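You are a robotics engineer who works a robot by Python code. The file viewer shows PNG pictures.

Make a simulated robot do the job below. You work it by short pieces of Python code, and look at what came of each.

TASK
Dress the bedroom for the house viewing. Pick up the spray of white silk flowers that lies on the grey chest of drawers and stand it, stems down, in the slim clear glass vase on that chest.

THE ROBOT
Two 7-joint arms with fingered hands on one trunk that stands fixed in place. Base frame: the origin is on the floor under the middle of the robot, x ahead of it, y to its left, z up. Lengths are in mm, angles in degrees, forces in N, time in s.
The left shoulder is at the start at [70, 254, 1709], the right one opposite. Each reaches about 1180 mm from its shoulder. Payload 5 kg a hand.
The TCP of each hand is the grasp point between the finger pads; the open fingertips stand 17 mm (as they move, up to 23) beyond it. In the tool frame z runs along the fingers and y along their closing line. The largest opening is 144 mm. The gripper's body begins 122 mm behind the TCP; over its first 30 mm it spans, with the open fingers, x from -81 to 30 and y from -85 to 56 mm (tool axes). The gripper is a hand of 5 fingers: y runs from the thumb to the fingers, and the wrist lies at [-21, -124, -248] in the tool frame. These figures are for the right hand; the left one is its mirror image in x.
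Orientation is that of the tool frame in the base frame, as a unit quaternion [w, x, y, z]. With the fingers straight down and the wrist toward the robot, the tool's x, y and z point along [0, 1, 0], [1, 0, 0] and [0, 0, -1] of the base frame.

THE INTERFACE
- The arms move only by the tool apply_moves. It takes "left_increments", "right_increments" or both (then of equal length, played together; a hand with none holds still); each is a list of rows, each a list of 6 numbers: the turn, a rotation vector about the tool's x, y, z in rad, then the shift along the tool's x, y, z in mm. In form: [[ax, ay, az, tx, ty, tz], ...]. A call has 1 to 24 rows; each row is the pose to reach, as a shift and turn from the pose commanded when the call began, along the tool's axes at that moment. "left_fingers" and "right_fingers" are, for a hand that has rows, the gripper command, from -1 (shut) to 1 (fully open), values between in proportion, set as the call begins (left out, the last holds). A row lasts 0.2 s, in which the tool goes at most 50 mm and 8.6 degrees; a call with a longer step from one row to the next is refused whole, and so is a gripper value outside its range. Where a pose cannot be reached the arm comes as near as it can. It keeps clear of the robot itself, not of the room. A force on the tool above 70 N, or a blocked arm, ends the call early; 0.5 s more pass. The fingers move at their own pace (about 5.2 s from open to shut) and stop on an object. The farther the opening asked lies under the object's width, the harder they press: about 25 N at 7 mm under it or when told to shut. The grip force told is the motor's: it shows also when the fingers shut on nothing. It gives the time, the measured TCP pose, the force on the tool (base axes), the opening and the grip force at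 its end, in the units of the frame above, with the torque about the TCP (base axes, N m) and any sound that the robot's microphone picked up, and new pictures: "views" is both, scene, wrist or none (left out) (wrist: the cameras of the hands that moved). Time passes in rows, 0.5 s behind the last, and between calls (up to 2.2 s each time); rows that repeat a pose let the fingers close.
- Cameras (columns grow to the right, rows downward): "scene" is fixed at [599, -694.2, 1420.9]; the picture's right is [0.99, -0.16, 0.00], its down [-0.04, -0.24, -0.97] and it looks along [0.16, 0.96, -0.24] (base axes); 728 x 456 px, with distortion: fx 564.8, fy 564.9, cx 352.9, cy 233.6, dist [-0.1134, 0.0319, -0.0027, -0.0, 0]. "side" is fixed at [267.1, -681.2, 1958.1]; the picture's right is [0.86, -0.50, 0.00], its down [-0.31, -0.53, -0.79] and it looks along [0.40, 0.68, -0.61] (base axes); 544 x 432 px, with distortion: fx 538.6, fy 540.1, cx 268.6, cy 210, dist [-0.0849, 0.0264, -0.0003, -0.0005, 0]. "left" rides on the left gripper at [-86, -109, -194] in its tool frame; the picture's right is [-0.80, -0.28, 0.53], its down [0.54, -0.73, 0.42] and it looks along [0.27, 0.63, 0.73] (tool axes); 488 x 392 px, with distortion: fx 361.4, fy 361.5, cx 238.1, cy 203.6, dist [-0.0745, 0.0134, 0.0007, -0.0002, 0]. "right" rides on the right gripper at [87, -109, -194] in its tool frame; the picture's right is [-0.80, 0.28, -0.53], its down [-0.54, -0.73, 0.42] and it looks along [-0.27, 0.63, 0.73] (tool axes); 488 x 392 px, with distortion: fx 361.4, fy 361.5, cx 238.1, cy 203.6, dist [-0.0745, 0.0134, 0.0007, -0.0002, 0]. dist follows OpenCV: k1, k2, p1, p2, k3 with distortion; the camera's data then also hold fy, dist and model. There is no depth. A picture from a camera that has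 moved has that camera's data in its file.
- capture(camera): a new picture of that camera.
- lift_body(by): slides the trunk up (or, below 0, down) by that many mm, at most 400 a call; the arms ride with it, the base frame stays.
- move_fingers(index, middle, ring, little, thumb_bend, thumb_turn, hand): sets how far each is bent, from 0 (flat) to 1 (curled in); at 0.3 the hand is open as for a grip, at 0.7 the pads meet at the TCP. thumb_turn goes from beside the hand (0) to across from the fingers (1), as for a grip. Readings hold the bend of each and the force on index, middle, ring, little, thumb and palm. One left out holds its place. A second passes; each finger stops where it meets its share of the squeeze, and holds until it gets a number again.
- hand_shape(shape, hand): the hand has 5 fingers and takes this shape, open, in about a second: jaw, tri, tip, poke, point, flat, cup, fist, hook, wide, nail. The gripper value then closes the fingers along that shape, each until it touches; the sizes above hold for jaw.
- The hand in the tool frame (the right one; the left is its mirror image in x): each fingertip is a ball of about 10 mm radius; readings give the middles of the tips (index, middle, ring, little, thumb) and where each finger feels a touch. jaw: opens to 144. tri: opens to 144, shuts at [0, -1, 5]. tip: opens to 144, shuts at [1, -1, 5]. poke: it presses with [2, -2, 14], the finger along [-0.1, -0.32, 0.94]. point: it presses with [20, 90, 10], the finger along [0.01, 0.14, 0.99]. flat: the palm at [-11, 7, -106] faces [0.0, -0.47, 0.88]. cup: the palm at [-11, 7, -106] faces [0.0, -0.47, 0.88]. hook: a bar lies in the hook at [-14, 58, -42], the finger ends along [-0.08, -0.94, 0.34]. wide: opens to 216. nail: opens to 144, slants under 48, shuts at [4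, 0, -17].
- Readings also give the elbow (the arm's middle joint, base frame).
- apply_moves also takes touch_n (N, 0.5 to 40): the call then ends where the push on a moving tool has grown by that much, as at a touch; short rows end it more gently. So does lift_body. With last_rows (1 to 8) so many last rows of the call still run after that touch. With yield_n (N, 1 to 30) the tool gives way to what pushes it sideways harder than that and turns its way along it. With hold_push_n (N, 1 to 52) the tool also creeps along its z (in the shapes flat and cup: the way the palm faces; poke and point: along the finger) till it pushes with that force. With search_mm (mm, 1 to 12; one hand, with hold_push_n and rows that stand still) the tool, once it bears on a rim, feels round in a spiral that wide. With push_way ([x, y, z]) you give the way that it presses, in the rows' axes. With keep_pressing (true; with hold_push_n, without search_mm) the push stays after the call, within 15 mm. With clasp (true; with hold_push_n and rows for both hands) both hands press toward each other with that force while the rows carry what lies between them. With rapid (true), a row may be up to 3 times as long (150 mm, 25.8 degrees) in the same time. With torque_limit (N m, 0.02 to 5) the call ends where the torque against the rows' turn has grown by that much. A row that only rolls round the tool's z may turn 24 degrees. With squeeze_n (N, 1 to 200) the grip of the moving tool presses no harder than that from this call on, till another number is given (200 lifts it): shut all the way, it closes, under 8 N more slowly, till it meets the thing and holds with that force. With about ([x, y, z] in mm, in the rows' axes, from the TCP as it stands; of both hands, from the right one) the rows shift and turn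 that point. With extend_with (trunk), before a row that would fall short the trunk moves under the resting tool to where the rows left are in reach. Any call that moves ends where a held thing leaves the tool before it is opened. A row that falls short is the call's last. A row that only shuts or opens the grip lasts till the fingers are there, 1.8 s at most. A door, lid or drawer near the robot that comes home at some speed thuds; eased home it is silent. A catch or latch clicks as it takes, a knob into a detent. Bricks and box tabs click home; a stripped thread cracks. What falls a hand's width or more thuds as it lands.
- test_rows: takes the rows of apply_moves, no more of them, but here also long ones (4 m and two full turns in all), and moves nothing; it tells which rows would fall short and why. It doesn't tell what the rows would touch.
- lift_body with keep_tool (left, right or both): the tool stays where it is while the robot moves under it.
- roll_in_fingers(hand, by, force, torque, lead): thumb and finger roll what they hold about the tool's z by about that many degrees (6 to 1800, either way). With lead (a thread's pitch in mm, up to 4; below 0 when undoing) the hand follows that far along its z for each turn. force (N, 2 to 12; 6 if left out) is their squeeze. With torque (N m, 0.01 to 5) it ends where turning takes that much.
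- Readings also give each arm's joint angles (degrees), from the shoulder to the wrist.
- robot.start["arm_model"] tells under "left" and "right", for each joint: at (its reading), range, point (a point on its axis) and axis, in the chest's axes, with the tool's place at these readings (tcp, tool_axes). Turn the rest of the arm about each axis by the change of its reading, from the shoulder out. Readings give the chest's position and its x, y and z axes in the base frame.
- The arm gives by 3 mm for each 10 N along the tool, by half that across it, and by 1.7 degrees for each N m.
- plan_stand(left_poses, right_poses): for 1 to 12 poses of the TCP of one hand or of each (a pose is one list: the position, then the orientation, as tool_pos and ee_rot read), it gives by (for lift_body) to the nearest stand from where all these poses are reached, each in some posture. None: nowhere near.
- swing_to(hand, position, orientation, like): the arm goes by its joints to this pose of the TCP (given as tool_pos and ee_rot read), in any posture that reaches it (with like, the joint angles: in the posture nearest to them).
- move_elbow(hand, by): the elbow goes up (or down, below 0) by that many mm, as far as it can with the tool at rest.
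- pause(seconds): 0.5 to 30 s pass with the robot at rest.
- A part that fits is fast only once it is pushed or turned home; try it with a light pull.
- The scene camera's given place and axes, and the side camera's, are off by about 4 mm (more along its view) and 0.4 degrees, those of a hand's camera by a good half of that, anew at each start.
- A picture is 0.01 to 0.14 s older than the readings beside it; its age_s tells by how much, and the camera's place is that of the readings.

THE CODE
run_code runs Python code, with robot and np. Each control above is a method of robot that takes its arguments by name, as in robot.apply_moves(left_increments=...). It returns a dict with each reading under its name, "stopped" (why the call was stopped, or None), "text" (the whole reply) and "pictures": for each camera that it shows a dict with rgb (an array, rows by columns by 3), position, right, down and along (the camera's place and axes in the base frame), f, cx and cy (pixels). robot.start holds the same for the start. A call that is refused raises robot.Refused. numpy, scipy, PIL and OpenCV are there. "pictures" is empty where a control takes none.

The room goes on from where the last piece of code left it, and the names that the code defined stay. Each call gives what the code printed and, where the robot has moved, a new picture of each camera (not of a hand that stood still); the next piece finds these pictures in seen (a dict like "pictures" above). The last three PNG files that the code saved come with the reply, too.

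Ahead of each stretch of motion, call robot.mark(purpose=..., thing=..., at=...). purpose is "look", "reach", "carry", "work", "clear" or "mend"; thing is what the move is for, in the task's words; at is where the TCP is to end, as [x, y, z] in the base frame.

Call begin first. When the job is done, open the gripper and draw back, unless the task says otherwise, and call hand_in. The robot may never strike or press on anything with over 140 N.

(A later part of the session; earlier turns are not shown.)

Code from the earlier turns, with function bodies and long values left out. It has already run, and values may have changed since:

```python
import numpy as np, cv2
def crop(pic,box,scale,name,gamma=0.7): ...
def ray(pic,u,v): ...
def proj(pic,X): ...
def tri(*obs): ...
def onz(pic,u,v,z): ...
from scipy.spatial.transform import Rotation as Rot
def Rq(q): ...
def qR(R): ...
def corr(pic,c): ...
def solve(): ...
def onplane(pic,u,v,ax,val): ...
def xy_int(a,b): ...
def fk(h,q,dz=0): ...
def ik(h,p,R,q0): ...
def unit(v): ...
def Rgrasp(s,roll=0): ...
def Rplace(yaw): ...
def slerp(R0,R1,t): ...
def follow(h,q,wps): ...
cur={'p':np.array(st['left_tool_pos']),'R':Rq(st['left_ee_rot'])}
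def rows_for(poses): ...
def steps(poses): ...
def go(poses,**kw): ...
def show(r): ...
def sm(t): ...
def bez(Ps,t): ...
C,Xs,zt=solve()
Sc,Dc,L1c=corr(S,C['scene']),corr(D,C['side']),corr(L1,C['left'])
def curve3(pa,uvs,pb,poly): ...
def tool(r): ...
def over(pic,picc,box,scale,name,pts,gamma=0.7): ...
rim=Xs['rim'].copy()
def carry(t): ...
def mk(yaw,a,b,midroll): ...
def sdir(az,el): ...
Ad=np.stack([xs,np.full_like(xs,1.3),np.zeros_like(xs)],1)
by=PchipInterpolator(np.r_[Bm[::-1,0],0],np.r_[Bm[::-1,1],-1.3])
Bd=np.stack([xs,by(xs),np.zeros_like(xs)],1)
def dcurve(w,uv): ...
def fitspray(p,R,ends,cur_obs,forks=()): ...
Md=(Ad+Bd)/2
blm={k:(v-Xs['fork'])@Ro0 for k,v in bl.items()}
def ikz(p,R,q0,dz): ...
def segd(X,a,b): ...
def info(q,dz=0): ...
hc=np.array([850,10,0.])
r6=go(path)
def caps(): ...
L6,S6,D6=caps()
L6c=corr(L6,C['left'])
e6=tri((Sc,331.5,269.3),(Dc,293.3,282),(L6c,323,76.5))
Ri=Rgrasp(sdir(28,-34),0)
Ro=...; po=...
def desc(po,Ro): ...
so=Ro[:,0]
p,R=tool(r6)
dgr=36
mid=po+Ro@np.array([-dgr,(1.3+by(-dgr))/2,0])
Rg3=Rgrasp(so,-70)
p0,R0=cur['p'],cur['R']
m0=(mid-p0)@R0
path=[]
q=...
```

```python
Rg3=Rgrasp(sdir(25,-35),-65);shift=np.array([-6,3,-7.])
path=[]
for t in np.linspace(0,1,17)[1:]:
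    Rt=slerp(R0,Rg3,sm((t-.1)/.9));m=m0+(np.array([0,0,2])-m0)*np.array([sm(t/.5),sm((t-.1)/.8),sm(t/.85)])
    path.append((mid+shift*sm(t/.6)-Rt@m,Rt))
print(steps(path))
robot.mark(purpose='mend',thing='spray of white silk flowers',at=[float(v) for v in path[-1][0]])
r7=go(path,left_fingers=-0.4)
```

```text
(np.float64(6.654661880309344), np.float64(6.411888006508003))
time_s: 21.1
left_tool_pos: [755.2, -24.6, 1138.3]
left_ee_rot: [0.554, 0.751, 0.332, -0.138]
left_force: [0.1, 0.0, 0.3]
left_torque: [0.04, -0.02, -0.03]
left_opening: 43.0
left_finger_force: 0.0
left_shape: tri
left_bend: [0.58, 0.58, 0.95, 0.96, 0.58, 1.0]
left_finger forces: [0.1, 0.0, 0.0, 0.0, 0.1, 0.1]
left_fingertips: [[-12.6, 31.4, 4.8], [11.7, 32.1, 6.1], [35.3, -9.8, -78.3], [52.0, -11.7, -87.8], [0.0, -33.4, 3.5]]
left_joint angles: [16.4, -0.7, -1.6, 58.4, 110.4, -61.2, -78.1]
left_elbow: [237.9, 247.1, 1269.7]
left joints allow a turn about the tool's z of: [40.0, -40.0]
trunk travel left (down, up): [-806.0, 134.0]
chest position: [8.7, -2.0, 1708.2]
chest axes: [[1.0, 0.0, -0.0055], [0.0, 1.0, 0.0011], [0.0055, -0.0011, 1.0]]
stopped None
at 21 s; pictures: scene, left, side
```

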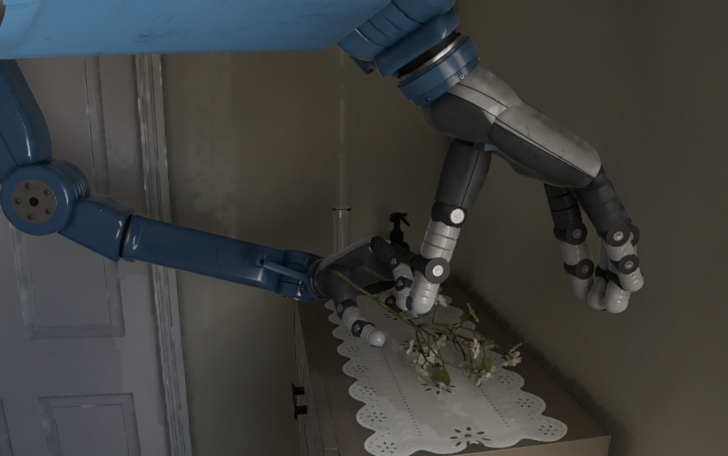

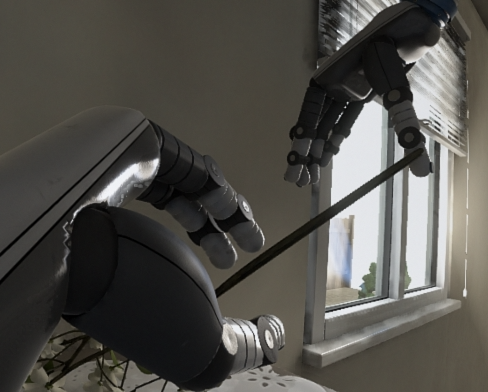

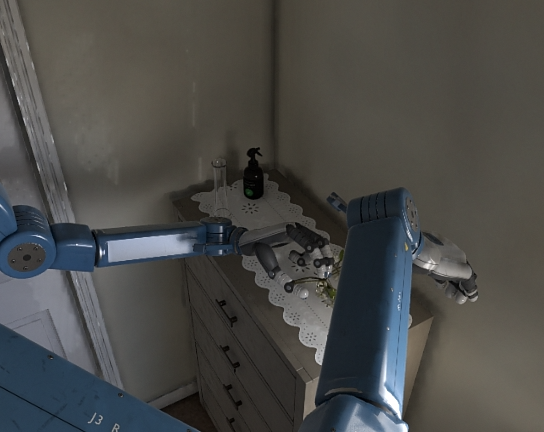

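```python
L7,S7,D7=caps();L7c=corr(L7,C['left'])
crop(S7,(315,250,445,360),9,'a.png',0.6)
crop(D7,(270,250,345,315),14,'b.png',0.6)
crop(L7,(195,135,435,355),5,'c.png',0.45)
```

```text
at 21 s; pictures: a.png, b.png, c.png
```

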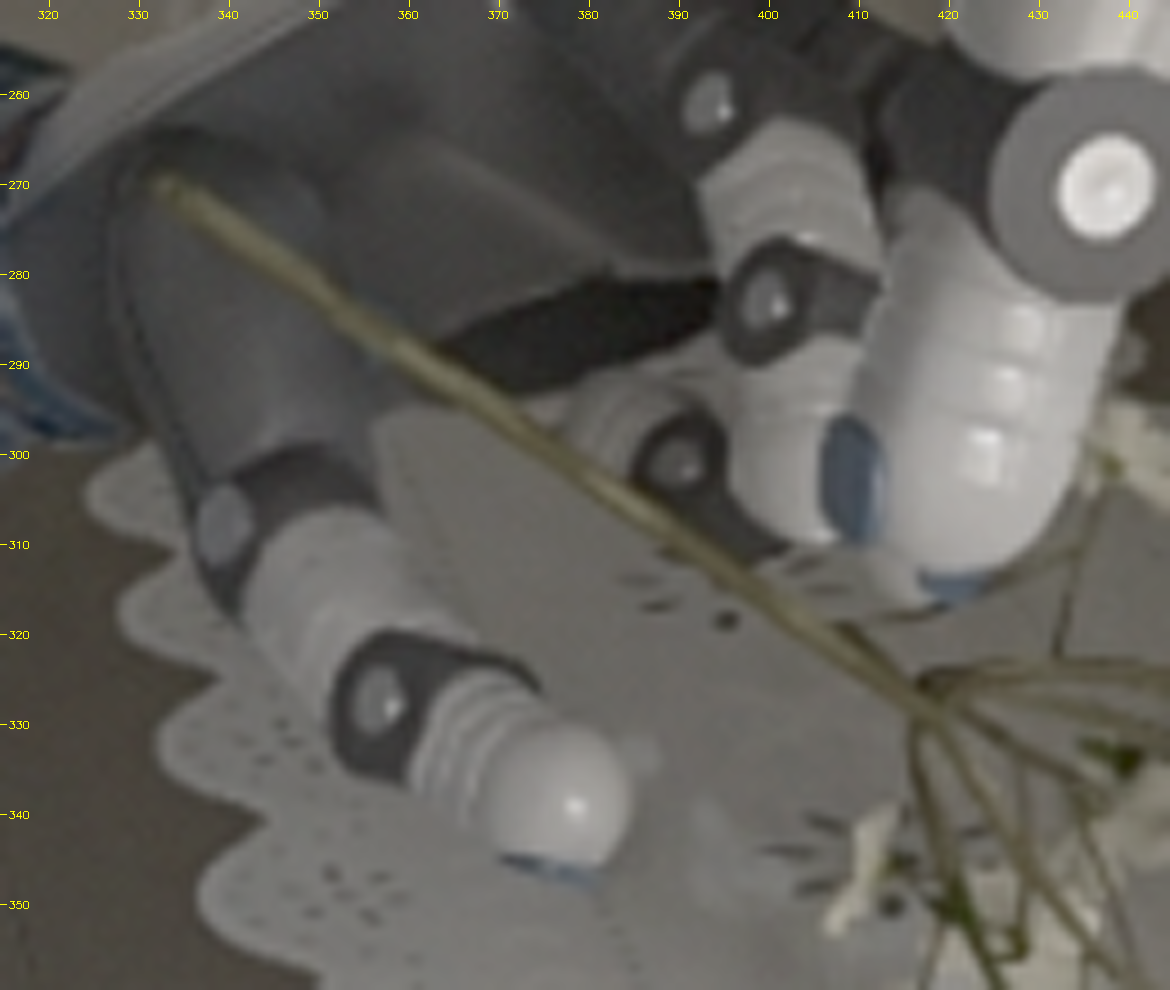

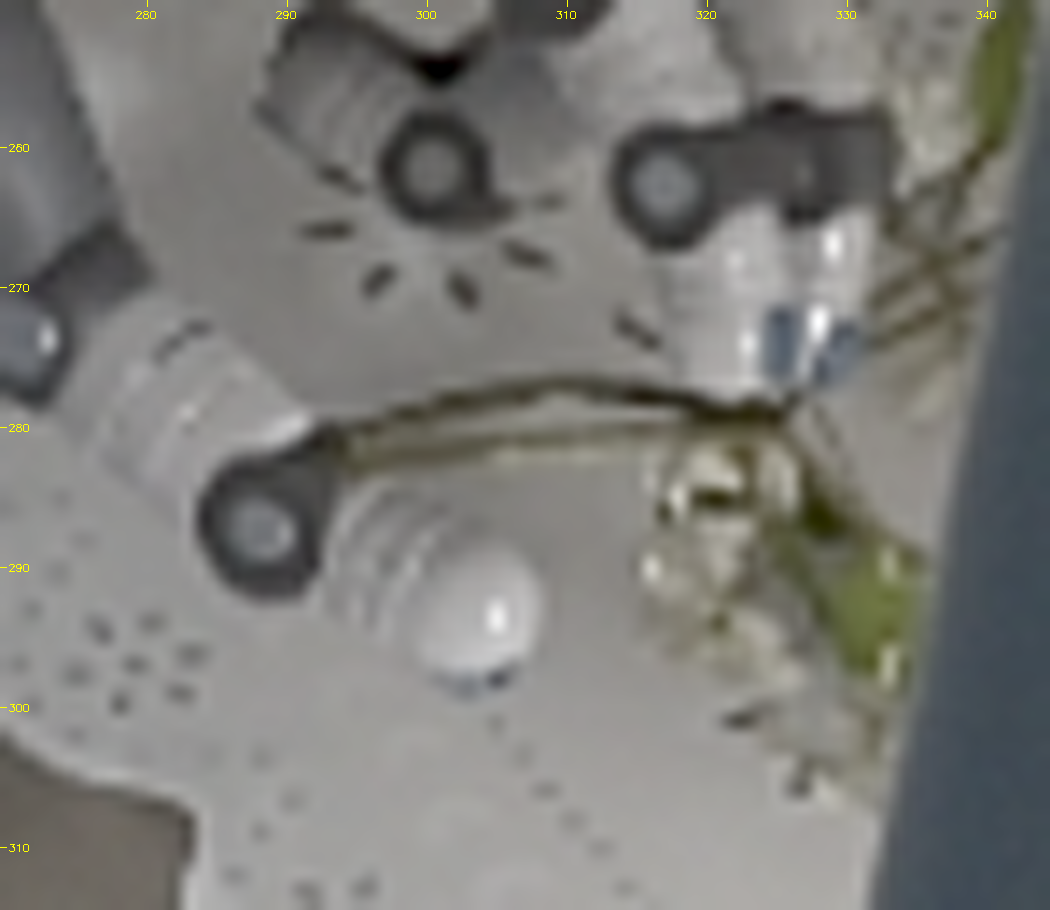

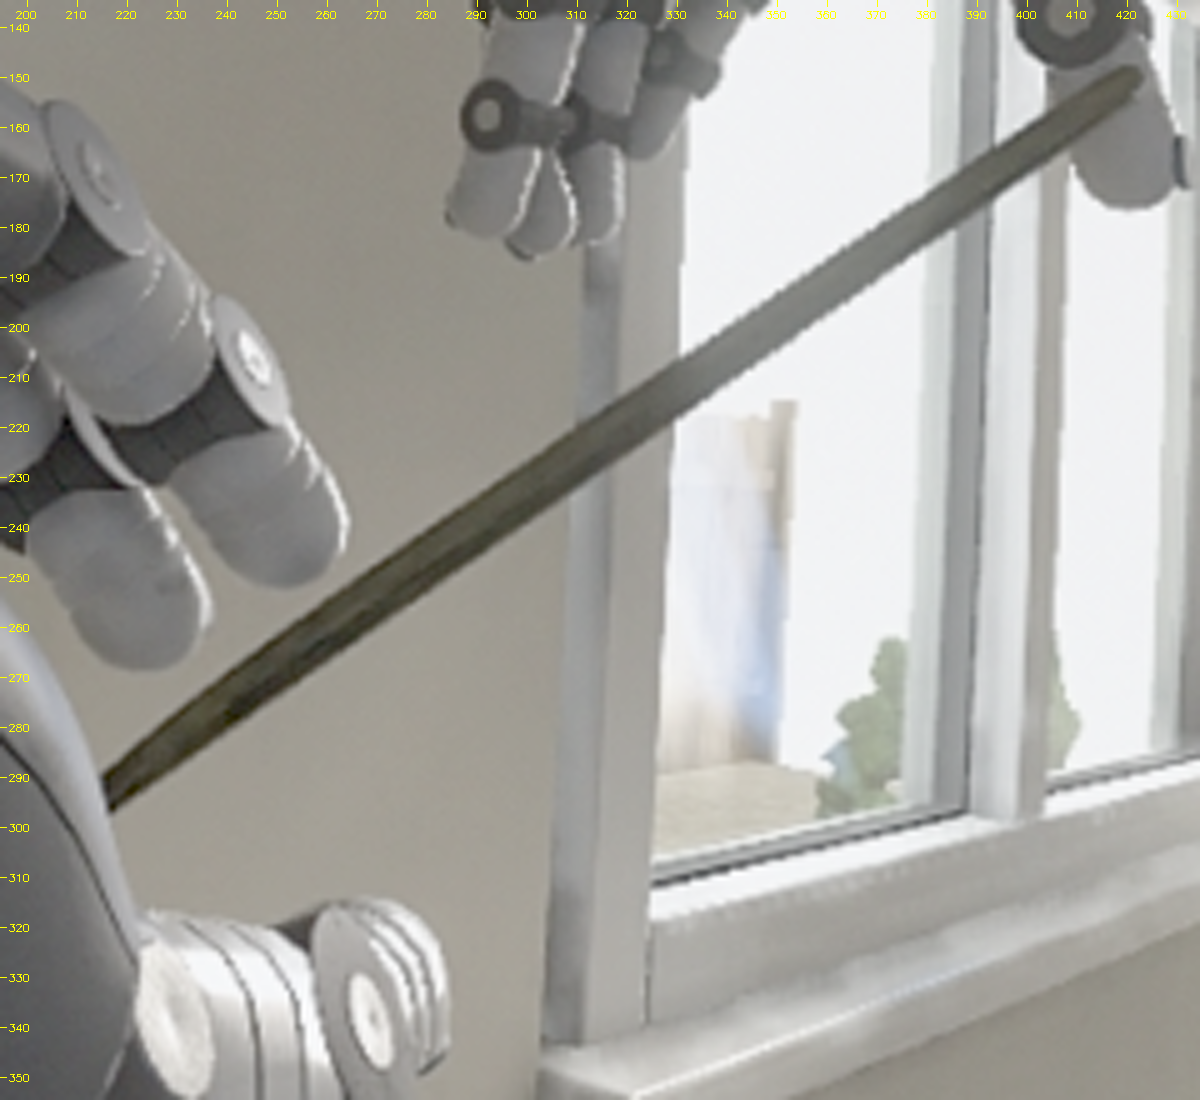

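```python
po,Ro=fitspray(po,Ro,[(Sc,(331.7,269.5)),(Dc,(293.3,282.3)),(L7c,(422.5,149.5))],
 [(Sc,Md,[(350,282),(370,295.5),(390,309),(405,319.3)]),(Dc,Ad,[(302,281.7),(310,281.1),(316,280.6)]),(Dc,Bd,[(302,278.2),(310,277.2),(316,277.9)]),
  (L7c,Ad,[(240,277.7),(270,256.7),(300,236.3),(350,202.5)]),(L7c,Bd,[(240,272.5),(270,250.3),(300,229.8),(350,196.3)])],forks=[(Sc,(417,327.3)),(Dc,(324.5,279.3))])
desc(po,Ro);so=Ro[:,0]
p,R=tool(r7)
for M in (Ad,Bd):print(((M[[0,85,94,102,119]]@Ro.T+po-p)@R).round(1))
T=np.array(r7['left_fingertips'])@R.T+p;print(proj(Sc,T),proj(Dc,T))
print(cur['p']-p,np.degrees(Rot.from_matrix(R.T@cur['R']).as_rotvec()))
crop(L7,(0,290,240,392),5,'c.png',0.45)
```

```text
res [-1.1  1.1 -0.3  0.9 -0.3 -0.4 -0.5  1.3 -0.3  1.1 -2.7 -2.6 -2.6 -2.3
 -2.2 -1.9 -1.8 -2.  -1.2 -0.8 -0.9 -0.4 -1.1 -3.  -1.5 -0.7 -0.7 -0.6]
[ 788.3  -22.2 1119.8] az 26.2 el -38.2 roll 7.5
[[-135.1   17.4    9.5]
 [ -12.8   10.6   10.4]
 [   0.1    9.9   10.5]
 [  11.6    9.2   10.6]
 [  36.1    7.9   10.8]]
[[-135.2   16.6    7.1]
 [ -13.     5.9   -3.7]
 [  -0.     5.6   -2.4]
 [  11.5    5.7    0.1]
 [  36.1    7.     8.3]]
[[404.90902333 300.45371164]
 [417.31257827 307.73584378]
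 [384.4717482  295.31303499]
 [388.63536617 296.40369015]
 [376.44098879 336.55113324]] [[321.7066737  272.80567351]
 [326.673036   272.34735863]
 [293.77208349 255.66419774]
 [293.76746956 252.87160749]
 [303.08521779 292.05179111]]
[-0.50909762  0.75800109 -0.10704223] [-0.19160611  0.04662026  0.09016495]
at 21 s; pictures: c.png
```

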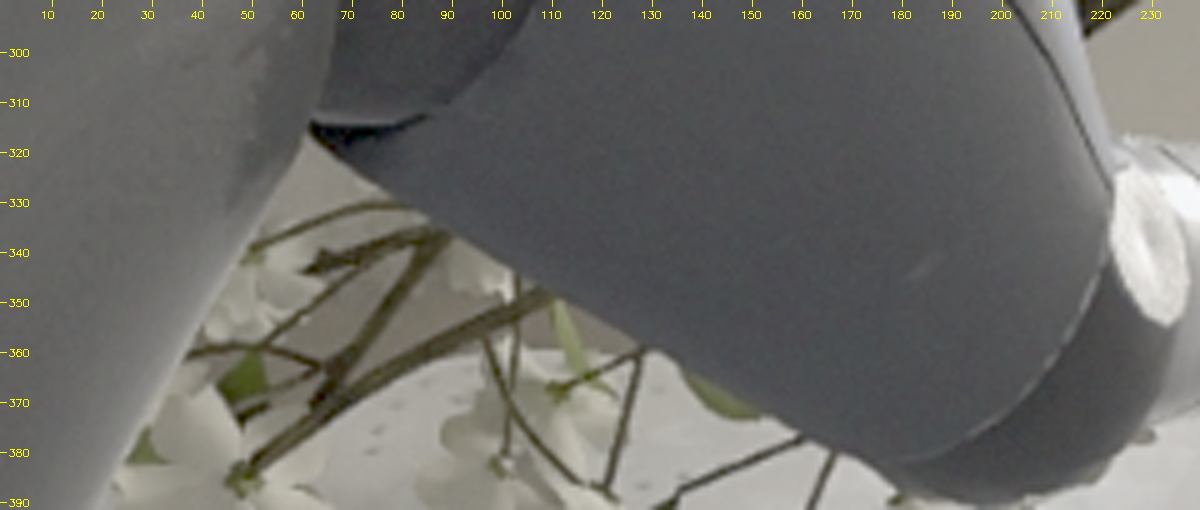

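```python
p0,R0=cur['p'],cur['R']
R1=R0@Rot.from_rotvec(np.radians([-6,0,-3])).as_matrix()
p1=p0+R0@np.array([1,8.7,4.1])-R1[:,2]*4.3
path=[(p0+(p1-p0)*t,slerp(R0,R1,t)) for t in (.5,.9,1)]
print(p1+R1@[21,-124,-248])
r8=go(path+[path[-1]]*6,left_fingers=-1,squeeze_n=20)
```

```text
[ 635.28958971  220.45840516 1105.28972478]
time_s: 23.3
left_tool_pos: [761.1, -25.8, 1142.7]
left_ee_rot: [0.589, 0.711, 0.359, -0.133]
left_force: [-0.8, 0.1, 2.3]
left_mean force: [0.12, -0.03, 0.23]
left_torque: [0.04, -0.09, -0.02]
left_opening: 0.0
left_finger_force: 20.0
left_shape: tri
left_bend: [0.7, 0.69, 0.97, 0.98, 0.7, 1.0]
left_finger forces: [7.2, 10.3, 0.0, 0.0, 17.5, 0.0]
left_fingertips: [[-11.3, 8.4, 4.6], [11.9, 9.5, 6.9], [34.8, -10.6, -81.8], [51.5, -11.3, -90.7], [0.4, -8.4, 4.5]]
left_touch: [[-12.0, 3.3, 5.1], [13.1, 4.2, 3.6], -, -, [0.3, -0.1, 2.3]]
left_joint angles: [15.2, -1.3, -2.4, 58.0, 117.8, -58.0, -81.1]
left_elbow: [230.5, 245.1, 1266.2]
left joints allow a turn about the tool's z of: [40.0, -40.0]
trunk travel left (down, up): [-806.0, 134.0]
chest position: [8.3, -2.3, 1708.1]
chest axes: [[1.0, 0.0, -0.0053], [0.0, 1.0, 0.0013], [0.0053, -0.0013, 1.0]]
stopped None
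at 23 s; pictures: scene, left, side
```

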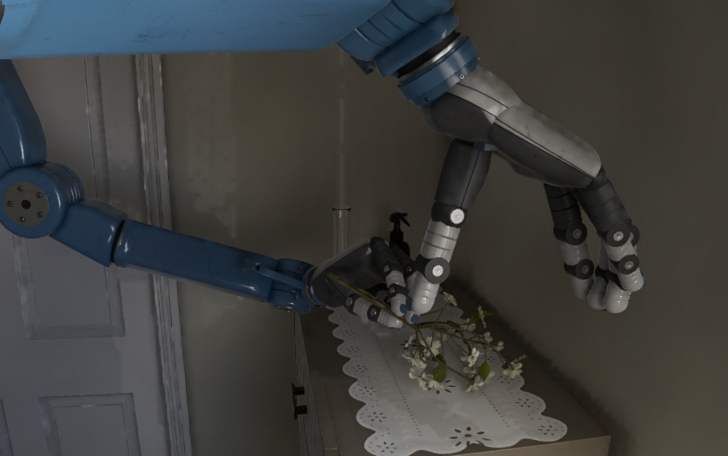

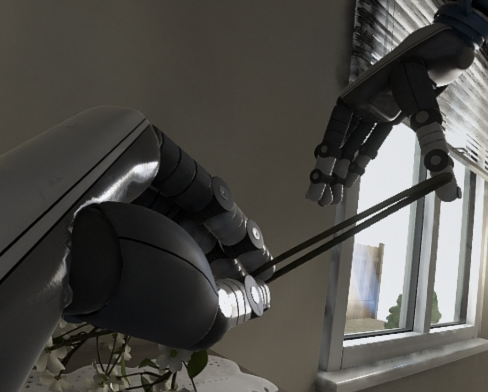

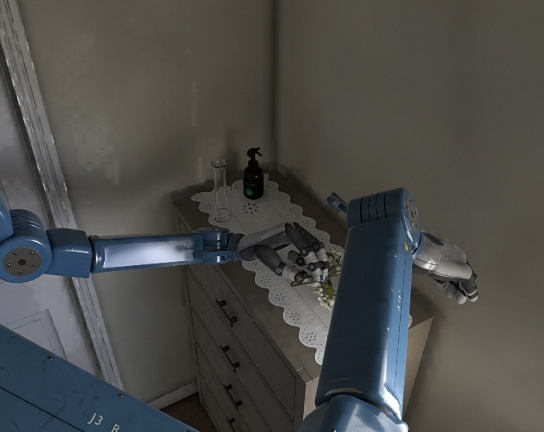

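```python
L8,S8,D8=caps()
p0,R0=cur['p'],cur['R']
ptop=np.array([rim[0],rim[1],rim[2]+137+30])
def mk2(yaw,a,b):
    Rp=Rplace(yaw)
    # swing to upright about the stems' level cross axis, plus a turn about the vertical
    ax=unit(np.cross(R0[:,0],[0,0,1]));ang=np.arccos(R0[2,0])
    Ru=Rot.from_rotvec(ax*ang).as_matrix()@R0
    dy=Rot.from_matrix(Rp@Ru.T).as_rotvec()[2]
    def f(t):
        s=sm((t-.02)/.83);w=sm((t-a)/(b-a))
        return bez([p0,p0+[-15,0,180],ptop+[0,-230,15],ptop],t),Rot.from_rotvec([0,0,dy*w]).as_matrix()@Rot.from_rotvec(ax*ang*s).as_matrix()@R0
    return f
def mk3(yaw):
    Rp=Rplace(yaw)
    return lambda t:(bez([p0,p0+[-15,0,180],ptop+[0,-230,15],ptop],t),slerp(R0,Rp,sm((t-.02)/.93)))
ts=np.linspace(0,1,33)[1:]
for nm,f in [((y,a,b),mk2(y,a,b)) for y in (20,35,50) for a,b in ((0.02,.9),(.2,1))]+[(y,mk3(y)) for y in (20,35,50)]:
    q=np.array(r8['left_joint angles']);E=[];Q=[q];W=[]
    for t in ts:
        q,e=ik('left',*f(t),q);J=fk('left',q)[2];E.append(J[3]);Q.append(q);W.append(J[5])
    qe=q.copy()
    for dz in (40,80,120,140):
        q,e=ik('left',ptop-[0,0,dz],f(1)[1],q);E.append(fk('left',q)[2][3]);Q.append(q)
    E=np.array(E);print(nm,'maxy',E[:,1].max().round(),np.array(W)[:,1].max().round(),'top',qe.round(),'down',q.round(),'dq',np.abs(np.diff(Q,axis=0)).max().round(),np.round(steps([f(t) for t in ts]),1))
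crop(L8,(195,135,475,355),4,'c.png',0.45)
crop(S8,(315,250,535,400),6,'a.png',0.6)
```

```text
(20, 0.02, 0.9) maxy 369.0 433.0 top [  -5.   13.   14.  115.   65.  -33. -135.] down [  -7.    8.   15.  100.   91.  -30. -170.] dq 11.0 [21.5  8. ]
(20, 0.2, 1) maxy 343.0 433.0 top [  -4.   10.   17.  115.   65.  -37. -138.] down [  -6.    6.   17.  100.   89.  -33. -170.] dq 10.0 [21.5  7.9]
(35, 0.02, 0.9) maxy 330.0 360.0 top [  -2.   -5.   18.  118.   40.  -33. -130.] down [  -8.    9.    5.  103.   57.   -7. -137.] dq 8.0 [21.5  8.3]
(35, 0.2, 1) maxy 328.0 360.0 top [  -2.   -6.   18.  118.   40.  -33. -130.] down [  -8.    9.    6.  103.   57.   -7. -138.] dq 8.0 [21.5  8.3]
(50, 0.02, 0.9) maxy 247.0 290.0 top [  -1.  -12.   13.  117.    1.  -24. -102.] down [  -4.   -9.   13.  102.    3.   -5. -101.] dq 12.0 [21.5  8.8]
(50, 0.2, 1) maxy 279.0 290.0 top [   2.  -20.   20.  117.   17.  -26. -125.] down [  -4.  -11.   15.  102.   24.   -6. -124.] dq 9.0 [21.5  8.7]
20 maxy 548.0 433.0 top [ -8.  39.  -3. 115.  30. -10. -82.] down [ -7.  37. -13. 100.  28.   7. -84.] dq 7.0 [21.5  6.9]
35 maxy 434.0 360.0 top [ -6.  23.  -1. 118.  -4. -22. -64.] down [ -9.  15.  -0. 103.  -9.  -4. -66.] dq 9.0 [21.5  7.1]
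50 maxy 362.0 290.0 top [ -2.  14.  -5. 117. -35. -33. -46.] down [ -6.  -2.   6. 102. -51.  -9. -41.] dq 11.0 [21.5  7.3]
at 23 s; pictures: c.png, a.png
```

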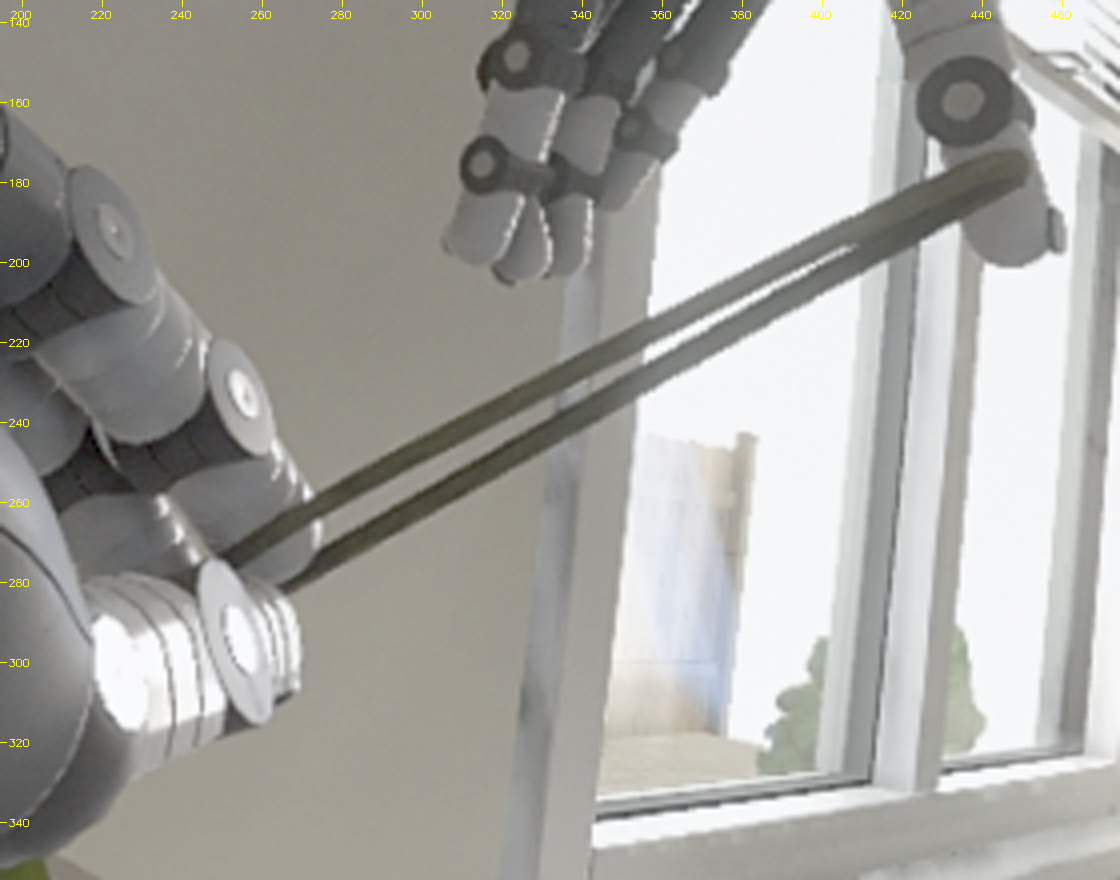

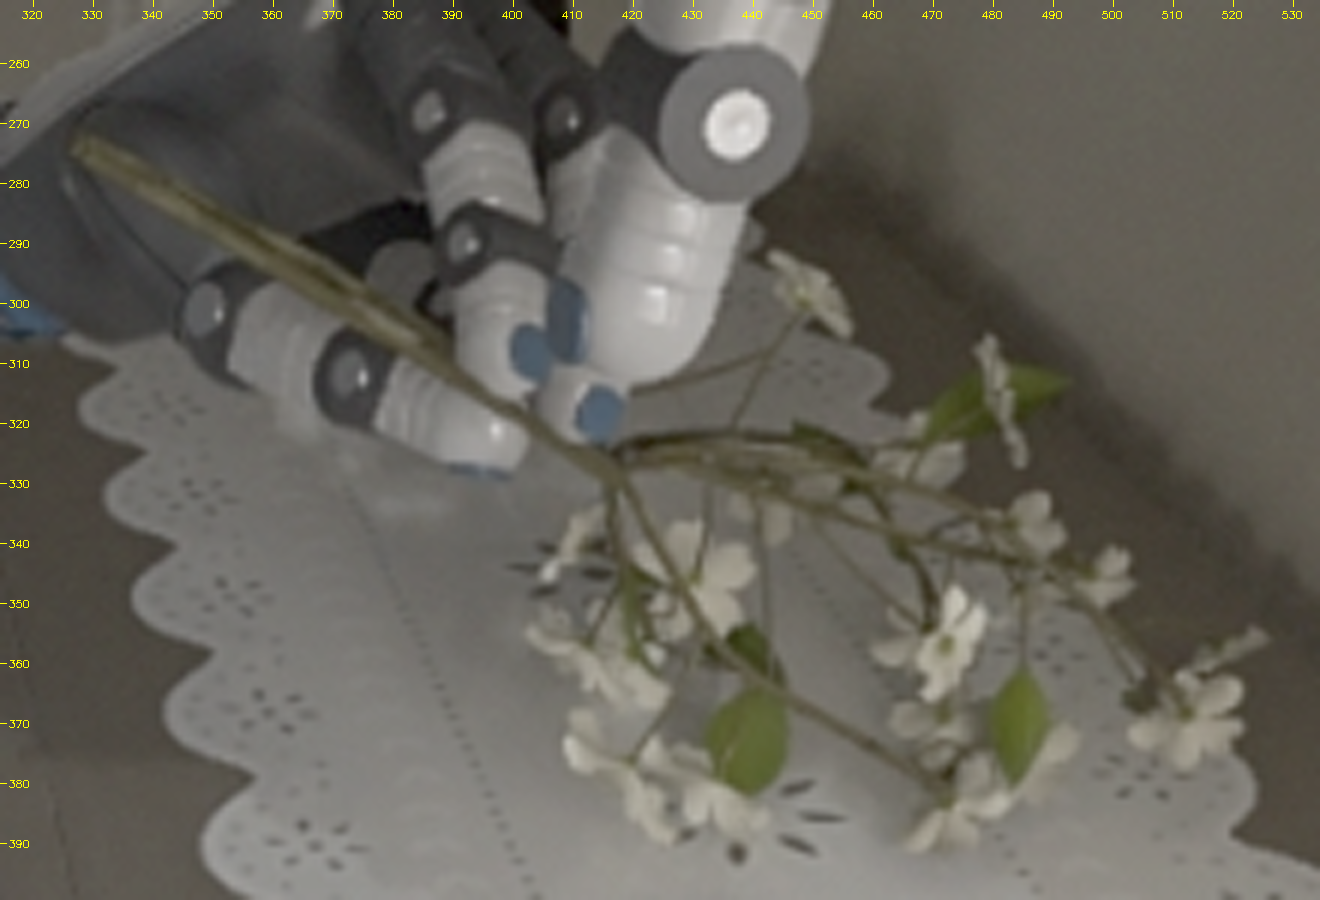

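```python
f=mk3(48)
t1=[0.008,0.025,0.05,0.08]+list(np.linspace(0.115,0.73,19))+[0.755]
path=[f(t) for t in t1];print(steps(path))
ok=True
for p,R in path[::2]:
    hd=p+R@[200,0,4];en=p+R@[-137,0,4];wr=p+R@[21,-124,-248];print(p.round(),'head',hd.round(),'end',en.round(),'wr',wr.round())
    ok&=hd[1]>-90 and hd[0]<965 and en[2]>1100 and (wr[1]<290 or wr[2]>1290 or wr[0]<620)
tr=robot.test_rows(left_increments=rows_for(path))['text'];print(ok,tr)
if ok and tr.startswith('every') and steps(path)[1]<8.6:
    robot.mark(purpose='carry',thing='spray of white silk flowers',at=[float(rim[0]),float(rim[1]),1230.0])
    r9=go(path)
```

```text
(np.float64(20.428850405117085), np.float64(7.944071327749133))
[ 760.  -25. 1148.] head [ 903.   42. 1025.] end [ 664.  -77. 1231.] wr [ 635.  220. 1110.]
[ 759.  -23. 1170.] head [ 901.   45. 1047.] end [ 663.  -76. 1252.] wr [ 633.  222. 1133.]
[ 756.  -17. 1201.] head [ 899.   61. 1085.] end [ 660.  -77. 1278.] wr [ 625.  227. 1176.]
[ 754.   -6. 1231.] head [ 897.   91. 1131.] end [ 658.  -78. 1297.] wr [ 613.  234. 1229.]
[ 752.   10. 1257.] head [ 893.  130. 1183.] end [ 658.  -78. 1305.] wr [ 596.  238. 1287.]
[ 750.   30. 1281.] head [ 886.  172. 1243.] end [ 661.  -71. 1303.] wr [ 575.  236. 1344.]
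[ 749.   54. 1301.] head [ 873.  211. 1307.] end [ 668.  -56. 1293.] wr [ 552.  227. 1395.]
[ 748.   82. 1319.] head [ 855.  242. 1373.] end [ 679.  -29. 1277.] wr [ 529.  210. 1433.]
[ 747.  114. 1334.] head [ 833.  263. 1434.] end [ 693.   11. 1260.] wr [ 509.  191. 1455.]
[ 746.  148. 1346.] head [ 811.  275. 1486.] end [ 707.   63. 1246.] wr [ 495.  175. 1461.]
[ 746.  185. 1356.] head [ 790.  282. 1525.] end [ 721.  122. 1237.] wr [ 486.  166. 1453.]
[ 746.  225. 1363.] head [ 772.  289. 1550.] end [ 732.  185. 1232.] wr [ 483.  170. 1436.]
True every row is in reach
left fingertips at the last pose, as now bent (base frame): [[756.0, 234.0, 1352.0], [760.0, 240.0, 1375.0], [684.0, 203.0, 1416.0], [678.0, 202.0, 1433.0], [744.0, 248.0, 1362.0]]
time_s: 28.7
left_tool_pos: [748.6, 242.6, 1363.5]
left_ee_rot: [-0.18, 0.718, 0.324, 0.589]
left_force: [-0.4, 0.4, 0.1]
left_torque: [-0.05, 0.01, -0.02]
left_opening: 0.0
left_finger_force: 20.1
left_shape: tri
left_bend: [0.7, 0.7, 1.0, 1.0, 0.7, 1.0]
left_finger forces: [11.3, 11.8, 0.1, 0.0, 23.0, 0.0]
left_fingertips: [[-12.2, 7.9, 4.9], [11.6, 8.6, 5.0], [34.5, -5.7, -92.7], [52.0, -8.3, -100.5], [0.4, -8.4, 4.5]]
left_touch: [[-12.0, 3.6, 3.3], [12.1, 1.2, 4.0], -, -, [1.5, -0.9, 4.5]]
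left_joint angles: [3.1, 14.8, -20.7, 122.1, -30.6, -47.6, -35.1]
left_elbow: [125.8, 366.1, 1254.7]
left joints allow a turn about the tool's z of: [190.0, -20.0]
trunk travel left (down, up): [-806.0, 134.0]
chest position: [8.6, 0.2, 1707.9]
chest axes: [[1.0, 0.0, -0.005], [0.0, 1.0, 0.0007], [0.005, -0.0007, 1.0]]
stopped None
at 29 s; pictures: scene, left, side
```

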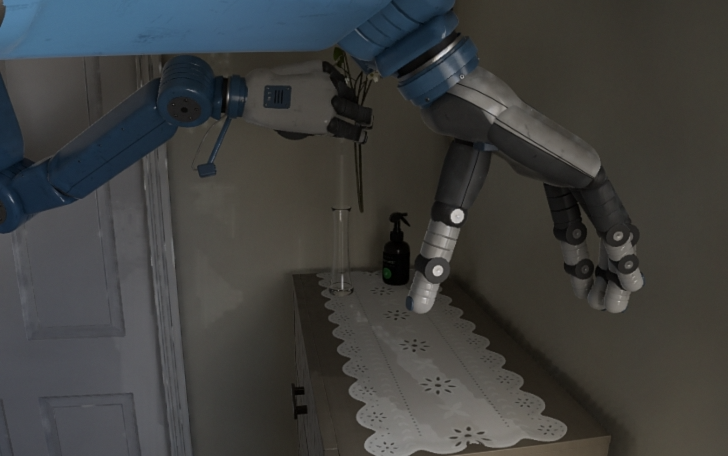

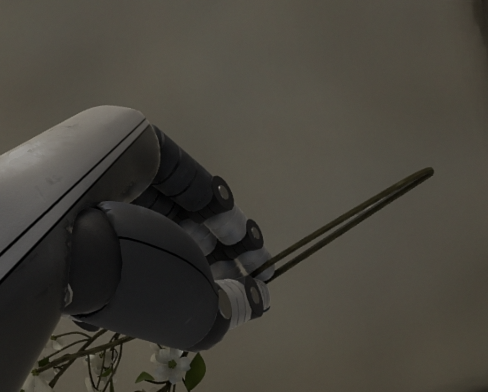

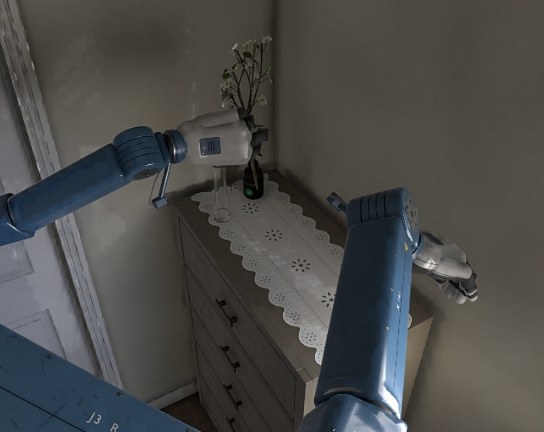

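```python
L9,S9,D9=caps();L9c=corr(L9,C['left'])
crop(S9,(315,110,395,305),6,'a.png',0.6)
crop(D9,(225,130,285,205),14,'b.png',0.5)
crop(L9,(225,150,445,310),5,'c.png',0.5)
```

```text
at 29 s; pictures: a.png, b.png, c.png
```

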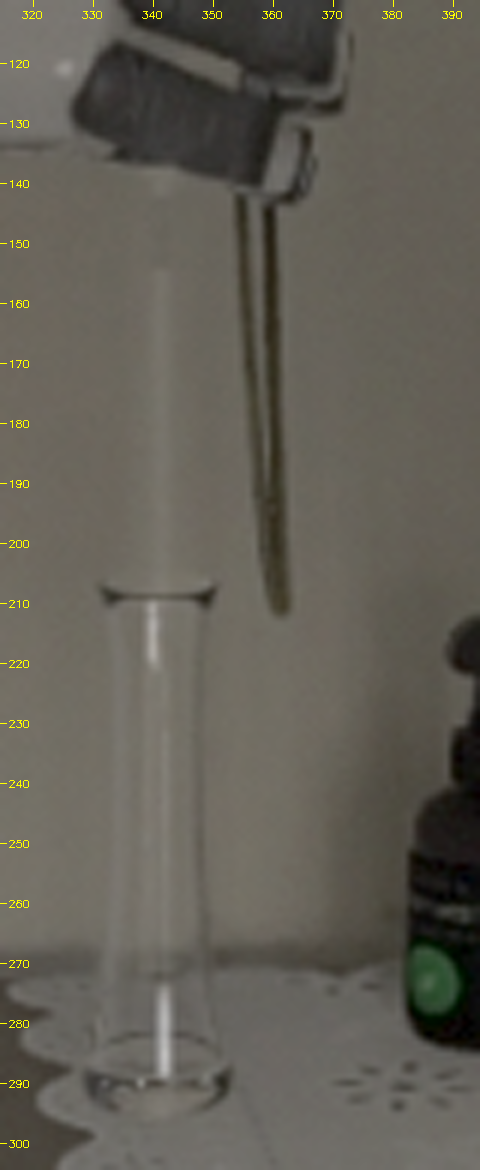

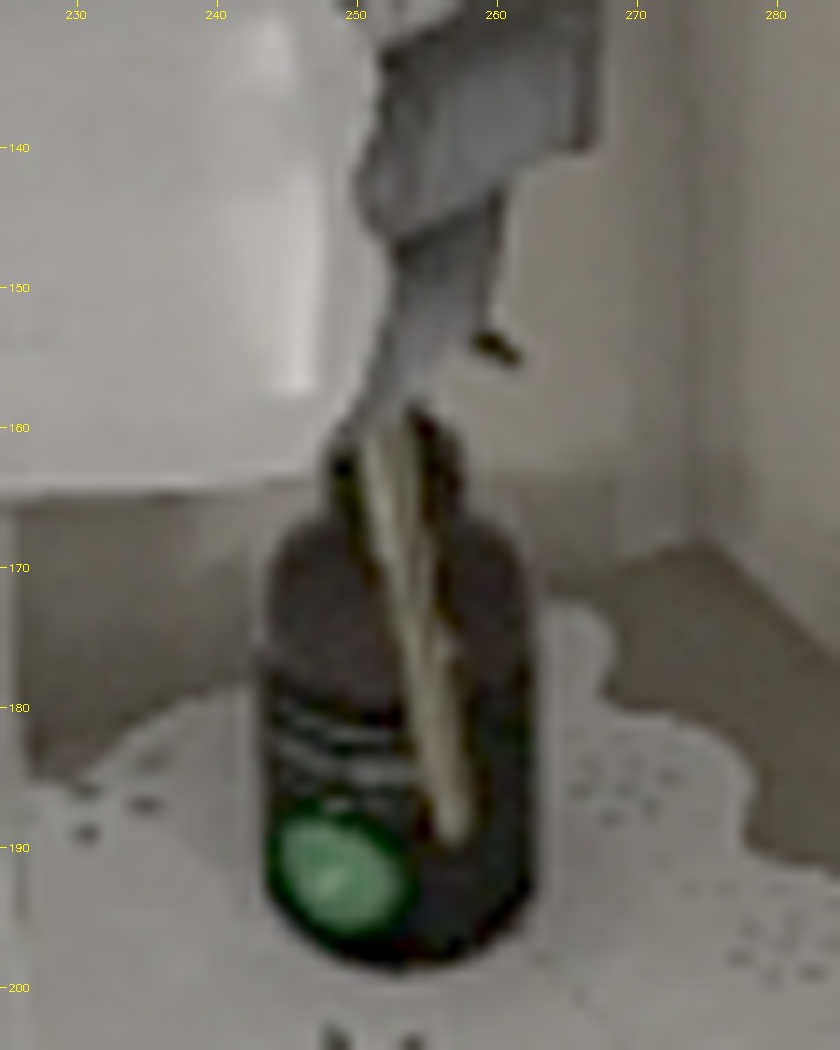

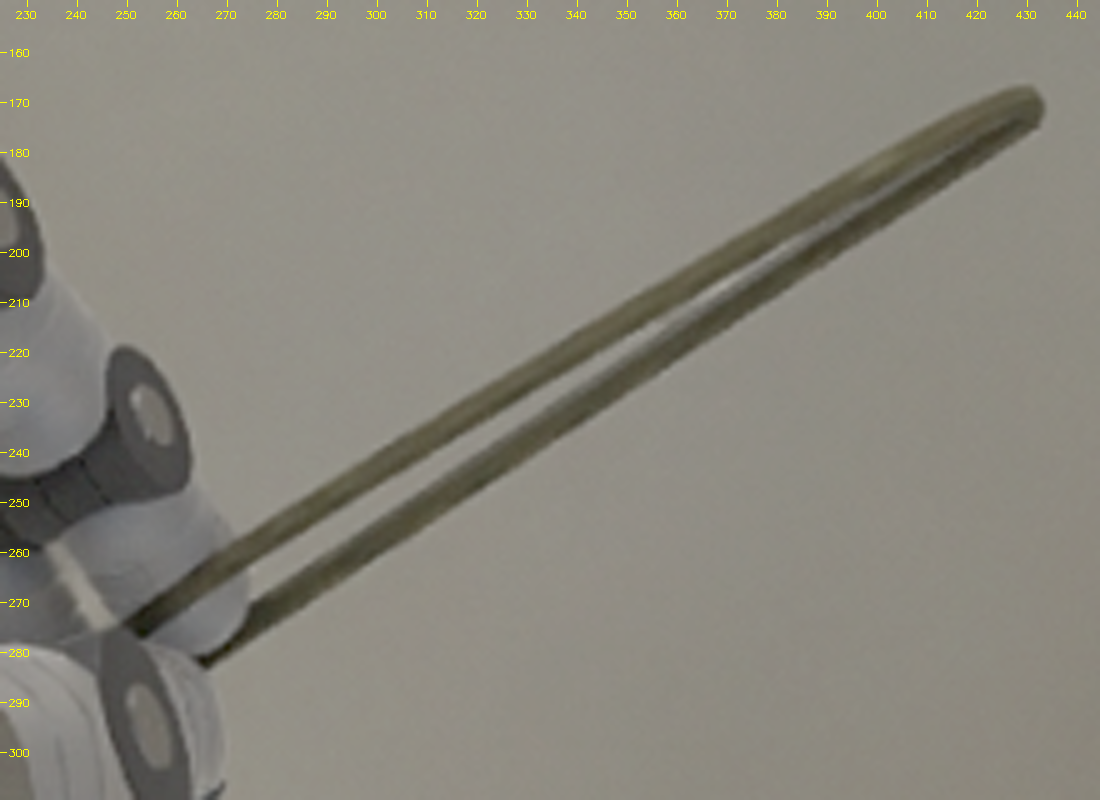

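```python
p,R=tool(r9)
Rto=Rot.from_euler('x',90,degrees=True).as_matrix()
po,Ro=fitspray(p+R@[35,1,9],R@Rto,[(Sc,(361.3,212)),(Dc,(257,189.3)),(L9c,(432.5,169.5))],
 [(Sc,Ad,[(359.4,145),(359.9,165),(360.6,185)]),(Sc,Bd,[(354.6,145),(355.8,165),(357.7,185)]),(Dc,Md,[(252.3,162),(254,171),(255.6,180)]),
  (L9c,Ad,[(280,271.5),(320,245),(360,218),(400,192)]),(L9c,Bd,[(252,274),(280,254),(320,229.5),(360,206.5),(400,183.3)])])
fk_t=(po-p)@R;Rto=R.T@Ro;tip_t=fk_t+Rto@[-171.5,0,0];wide_t=fk_t+Rto@[-58,-6.3,0]
print(fk_t,tip_t,wide_t,np.degrees(Rot.from_matrix(Rto).as_rotvec()))
ax_t=unit(wide_t-tip_t)
def align(a,b):
    v=np.cross(a,b);return Rot.from_rotvec(unit(v)*np.arctan2(np.linalg.norm(v),a@b)).as_matrix()
Rp=Rplace(48);Rp=align(Rp@ax_t,np.array([0,0,1.]))@Rp
ptop=rim+[0,0,22]-Rp@tip_t
p0,R0=cur['p'],cur['R']
path=[(bez([p0,(p0+ptop)/2+[0,0,10],ptop],sm(t)),slerp(R0,Rp,sm(t*1.15))) for t in np.linspace(0,1,10)[1:]]
print(ptop,steps(path));q=np.array(r9['left_joint angles'])
for a,b in path:q,e=ik('left',a,b,q)
print(info(q))
if fk('left',q)[2][3][1]<480 and abs(tip_t[0]+137)<8: r10=go(path)
```

```text
res [-0.1 -0.4 -0.  -0.7 -0.2 -1.2  0.5 -0.  -0.1 -0.1 -0.4 -0.1 -0.3  0.1
  0.3 -0.2  0.1  0.8 -0.5 -0.6  0.4  0.4 -0.2  0.5]
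[36.58453346 -3.52087015  7.88678259] [-134.21288107    9.08693158   16.91654037] [-21.44404351   1.60278137   4.70520264] [97.67986261 -1.34813512 -5.71791993]
[ 743.55642991  398.98930359 1358.1284859 ] (np.float64(26.38125871415347), np.float64(2.628712180869038))
q [  1.  28. -13. 120. -27. -46. -38.] elb [ 108.  463. 1290.] wr [ 490.  299. 1414.] camclr 119
time_s: 31.6
left_tool_pos: [743.2, 398.9, 1359.0]
left_ee_rot: [-0.295, 0.689, 0.281, 0.599]
left_force: [0.3, -0.7, 0.2]
left_torque: [-0.04, 0.02, 0.02]
left_opening: 0.0
left_finger_force: 20.3
left_shape: tri
left_bend: [0.7, 0.71, 1.0, 1.0, 0.7, 1.0]
left_finger forces: [10.9, 11.7, 0.0, 0.1, 22.2, 0.1]
left_fingertips: [[-12.2, 7.9, 4.9], [14.0, 7.2, 4.8], [34.5, -5.7, -92.7], [52.0, -8.3, -100.5], [-0.9, -9.3, 4.1]]
left_touch: [[-12.9, 2.9, 4.0], [13.7, -0.5, 2.5], -, -, [0.7, -1.5, 4.0]]
left_joint angles: [0.0, 27.7, -12.9, 120.8, -26.9, -46.2, -38.3]
left_elbow: [104.0, 463.4, 1289.4]
left joints allow a turn about the tool's z of: [100.0, -30.0]
trunk travel left (down, up): [-806.0, 134.0]
chest position: [8.1, -0.2, 1707.9]
chest axes: [[1.0, 0.0, -0.0048], [0.0, 1.0, 0.0001], [0.0048, -0.0001, 1.0]]
stopped None
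at 32 s; pictures: scene, left, side
```

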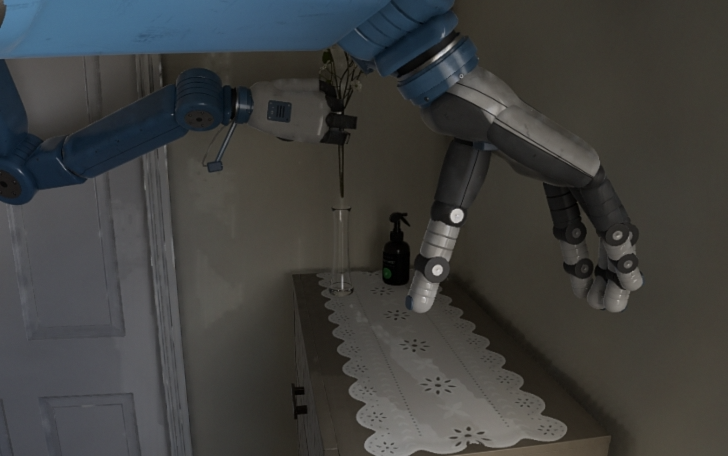

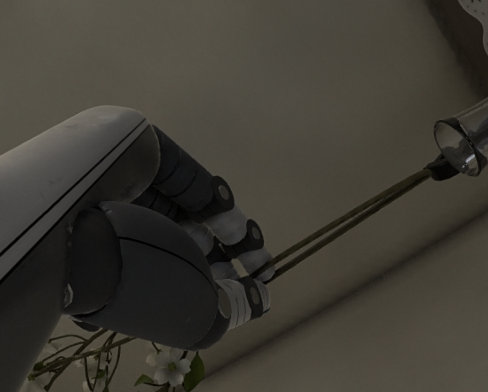

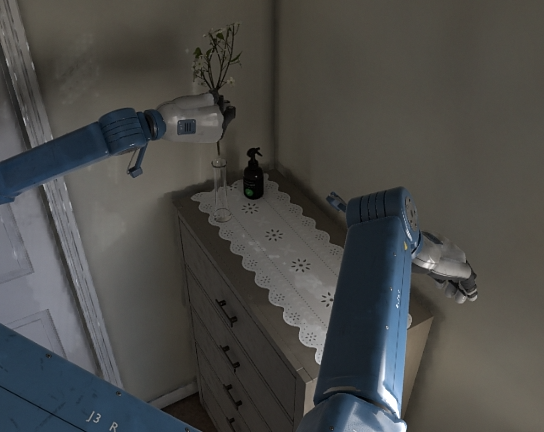

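```python
L10,S10,D10=caps();L10c=corr(L10,C['left'])
p,R=tool(r10);th=np.linspace(0,2*np.pi,17)[:-1]
ring=rim+20.5*np.stack([np.cos(th),np.sin(th),0*th],1)
pts=np.vstack([ring,rim,p+R@tip_t,p+R@wide_t])
over(S10,Sc,(320,135,365,230),11,'a.png',pts,0.6)
over(D10,Dc,(200,125,240,180),18,'b.png',pts,0.6)
over(L10,L10c,(385,100,488,205),10,'c.png',pts,0.45)
```

```text
at 32 s; pictures: a.png, b.png, c.png
```

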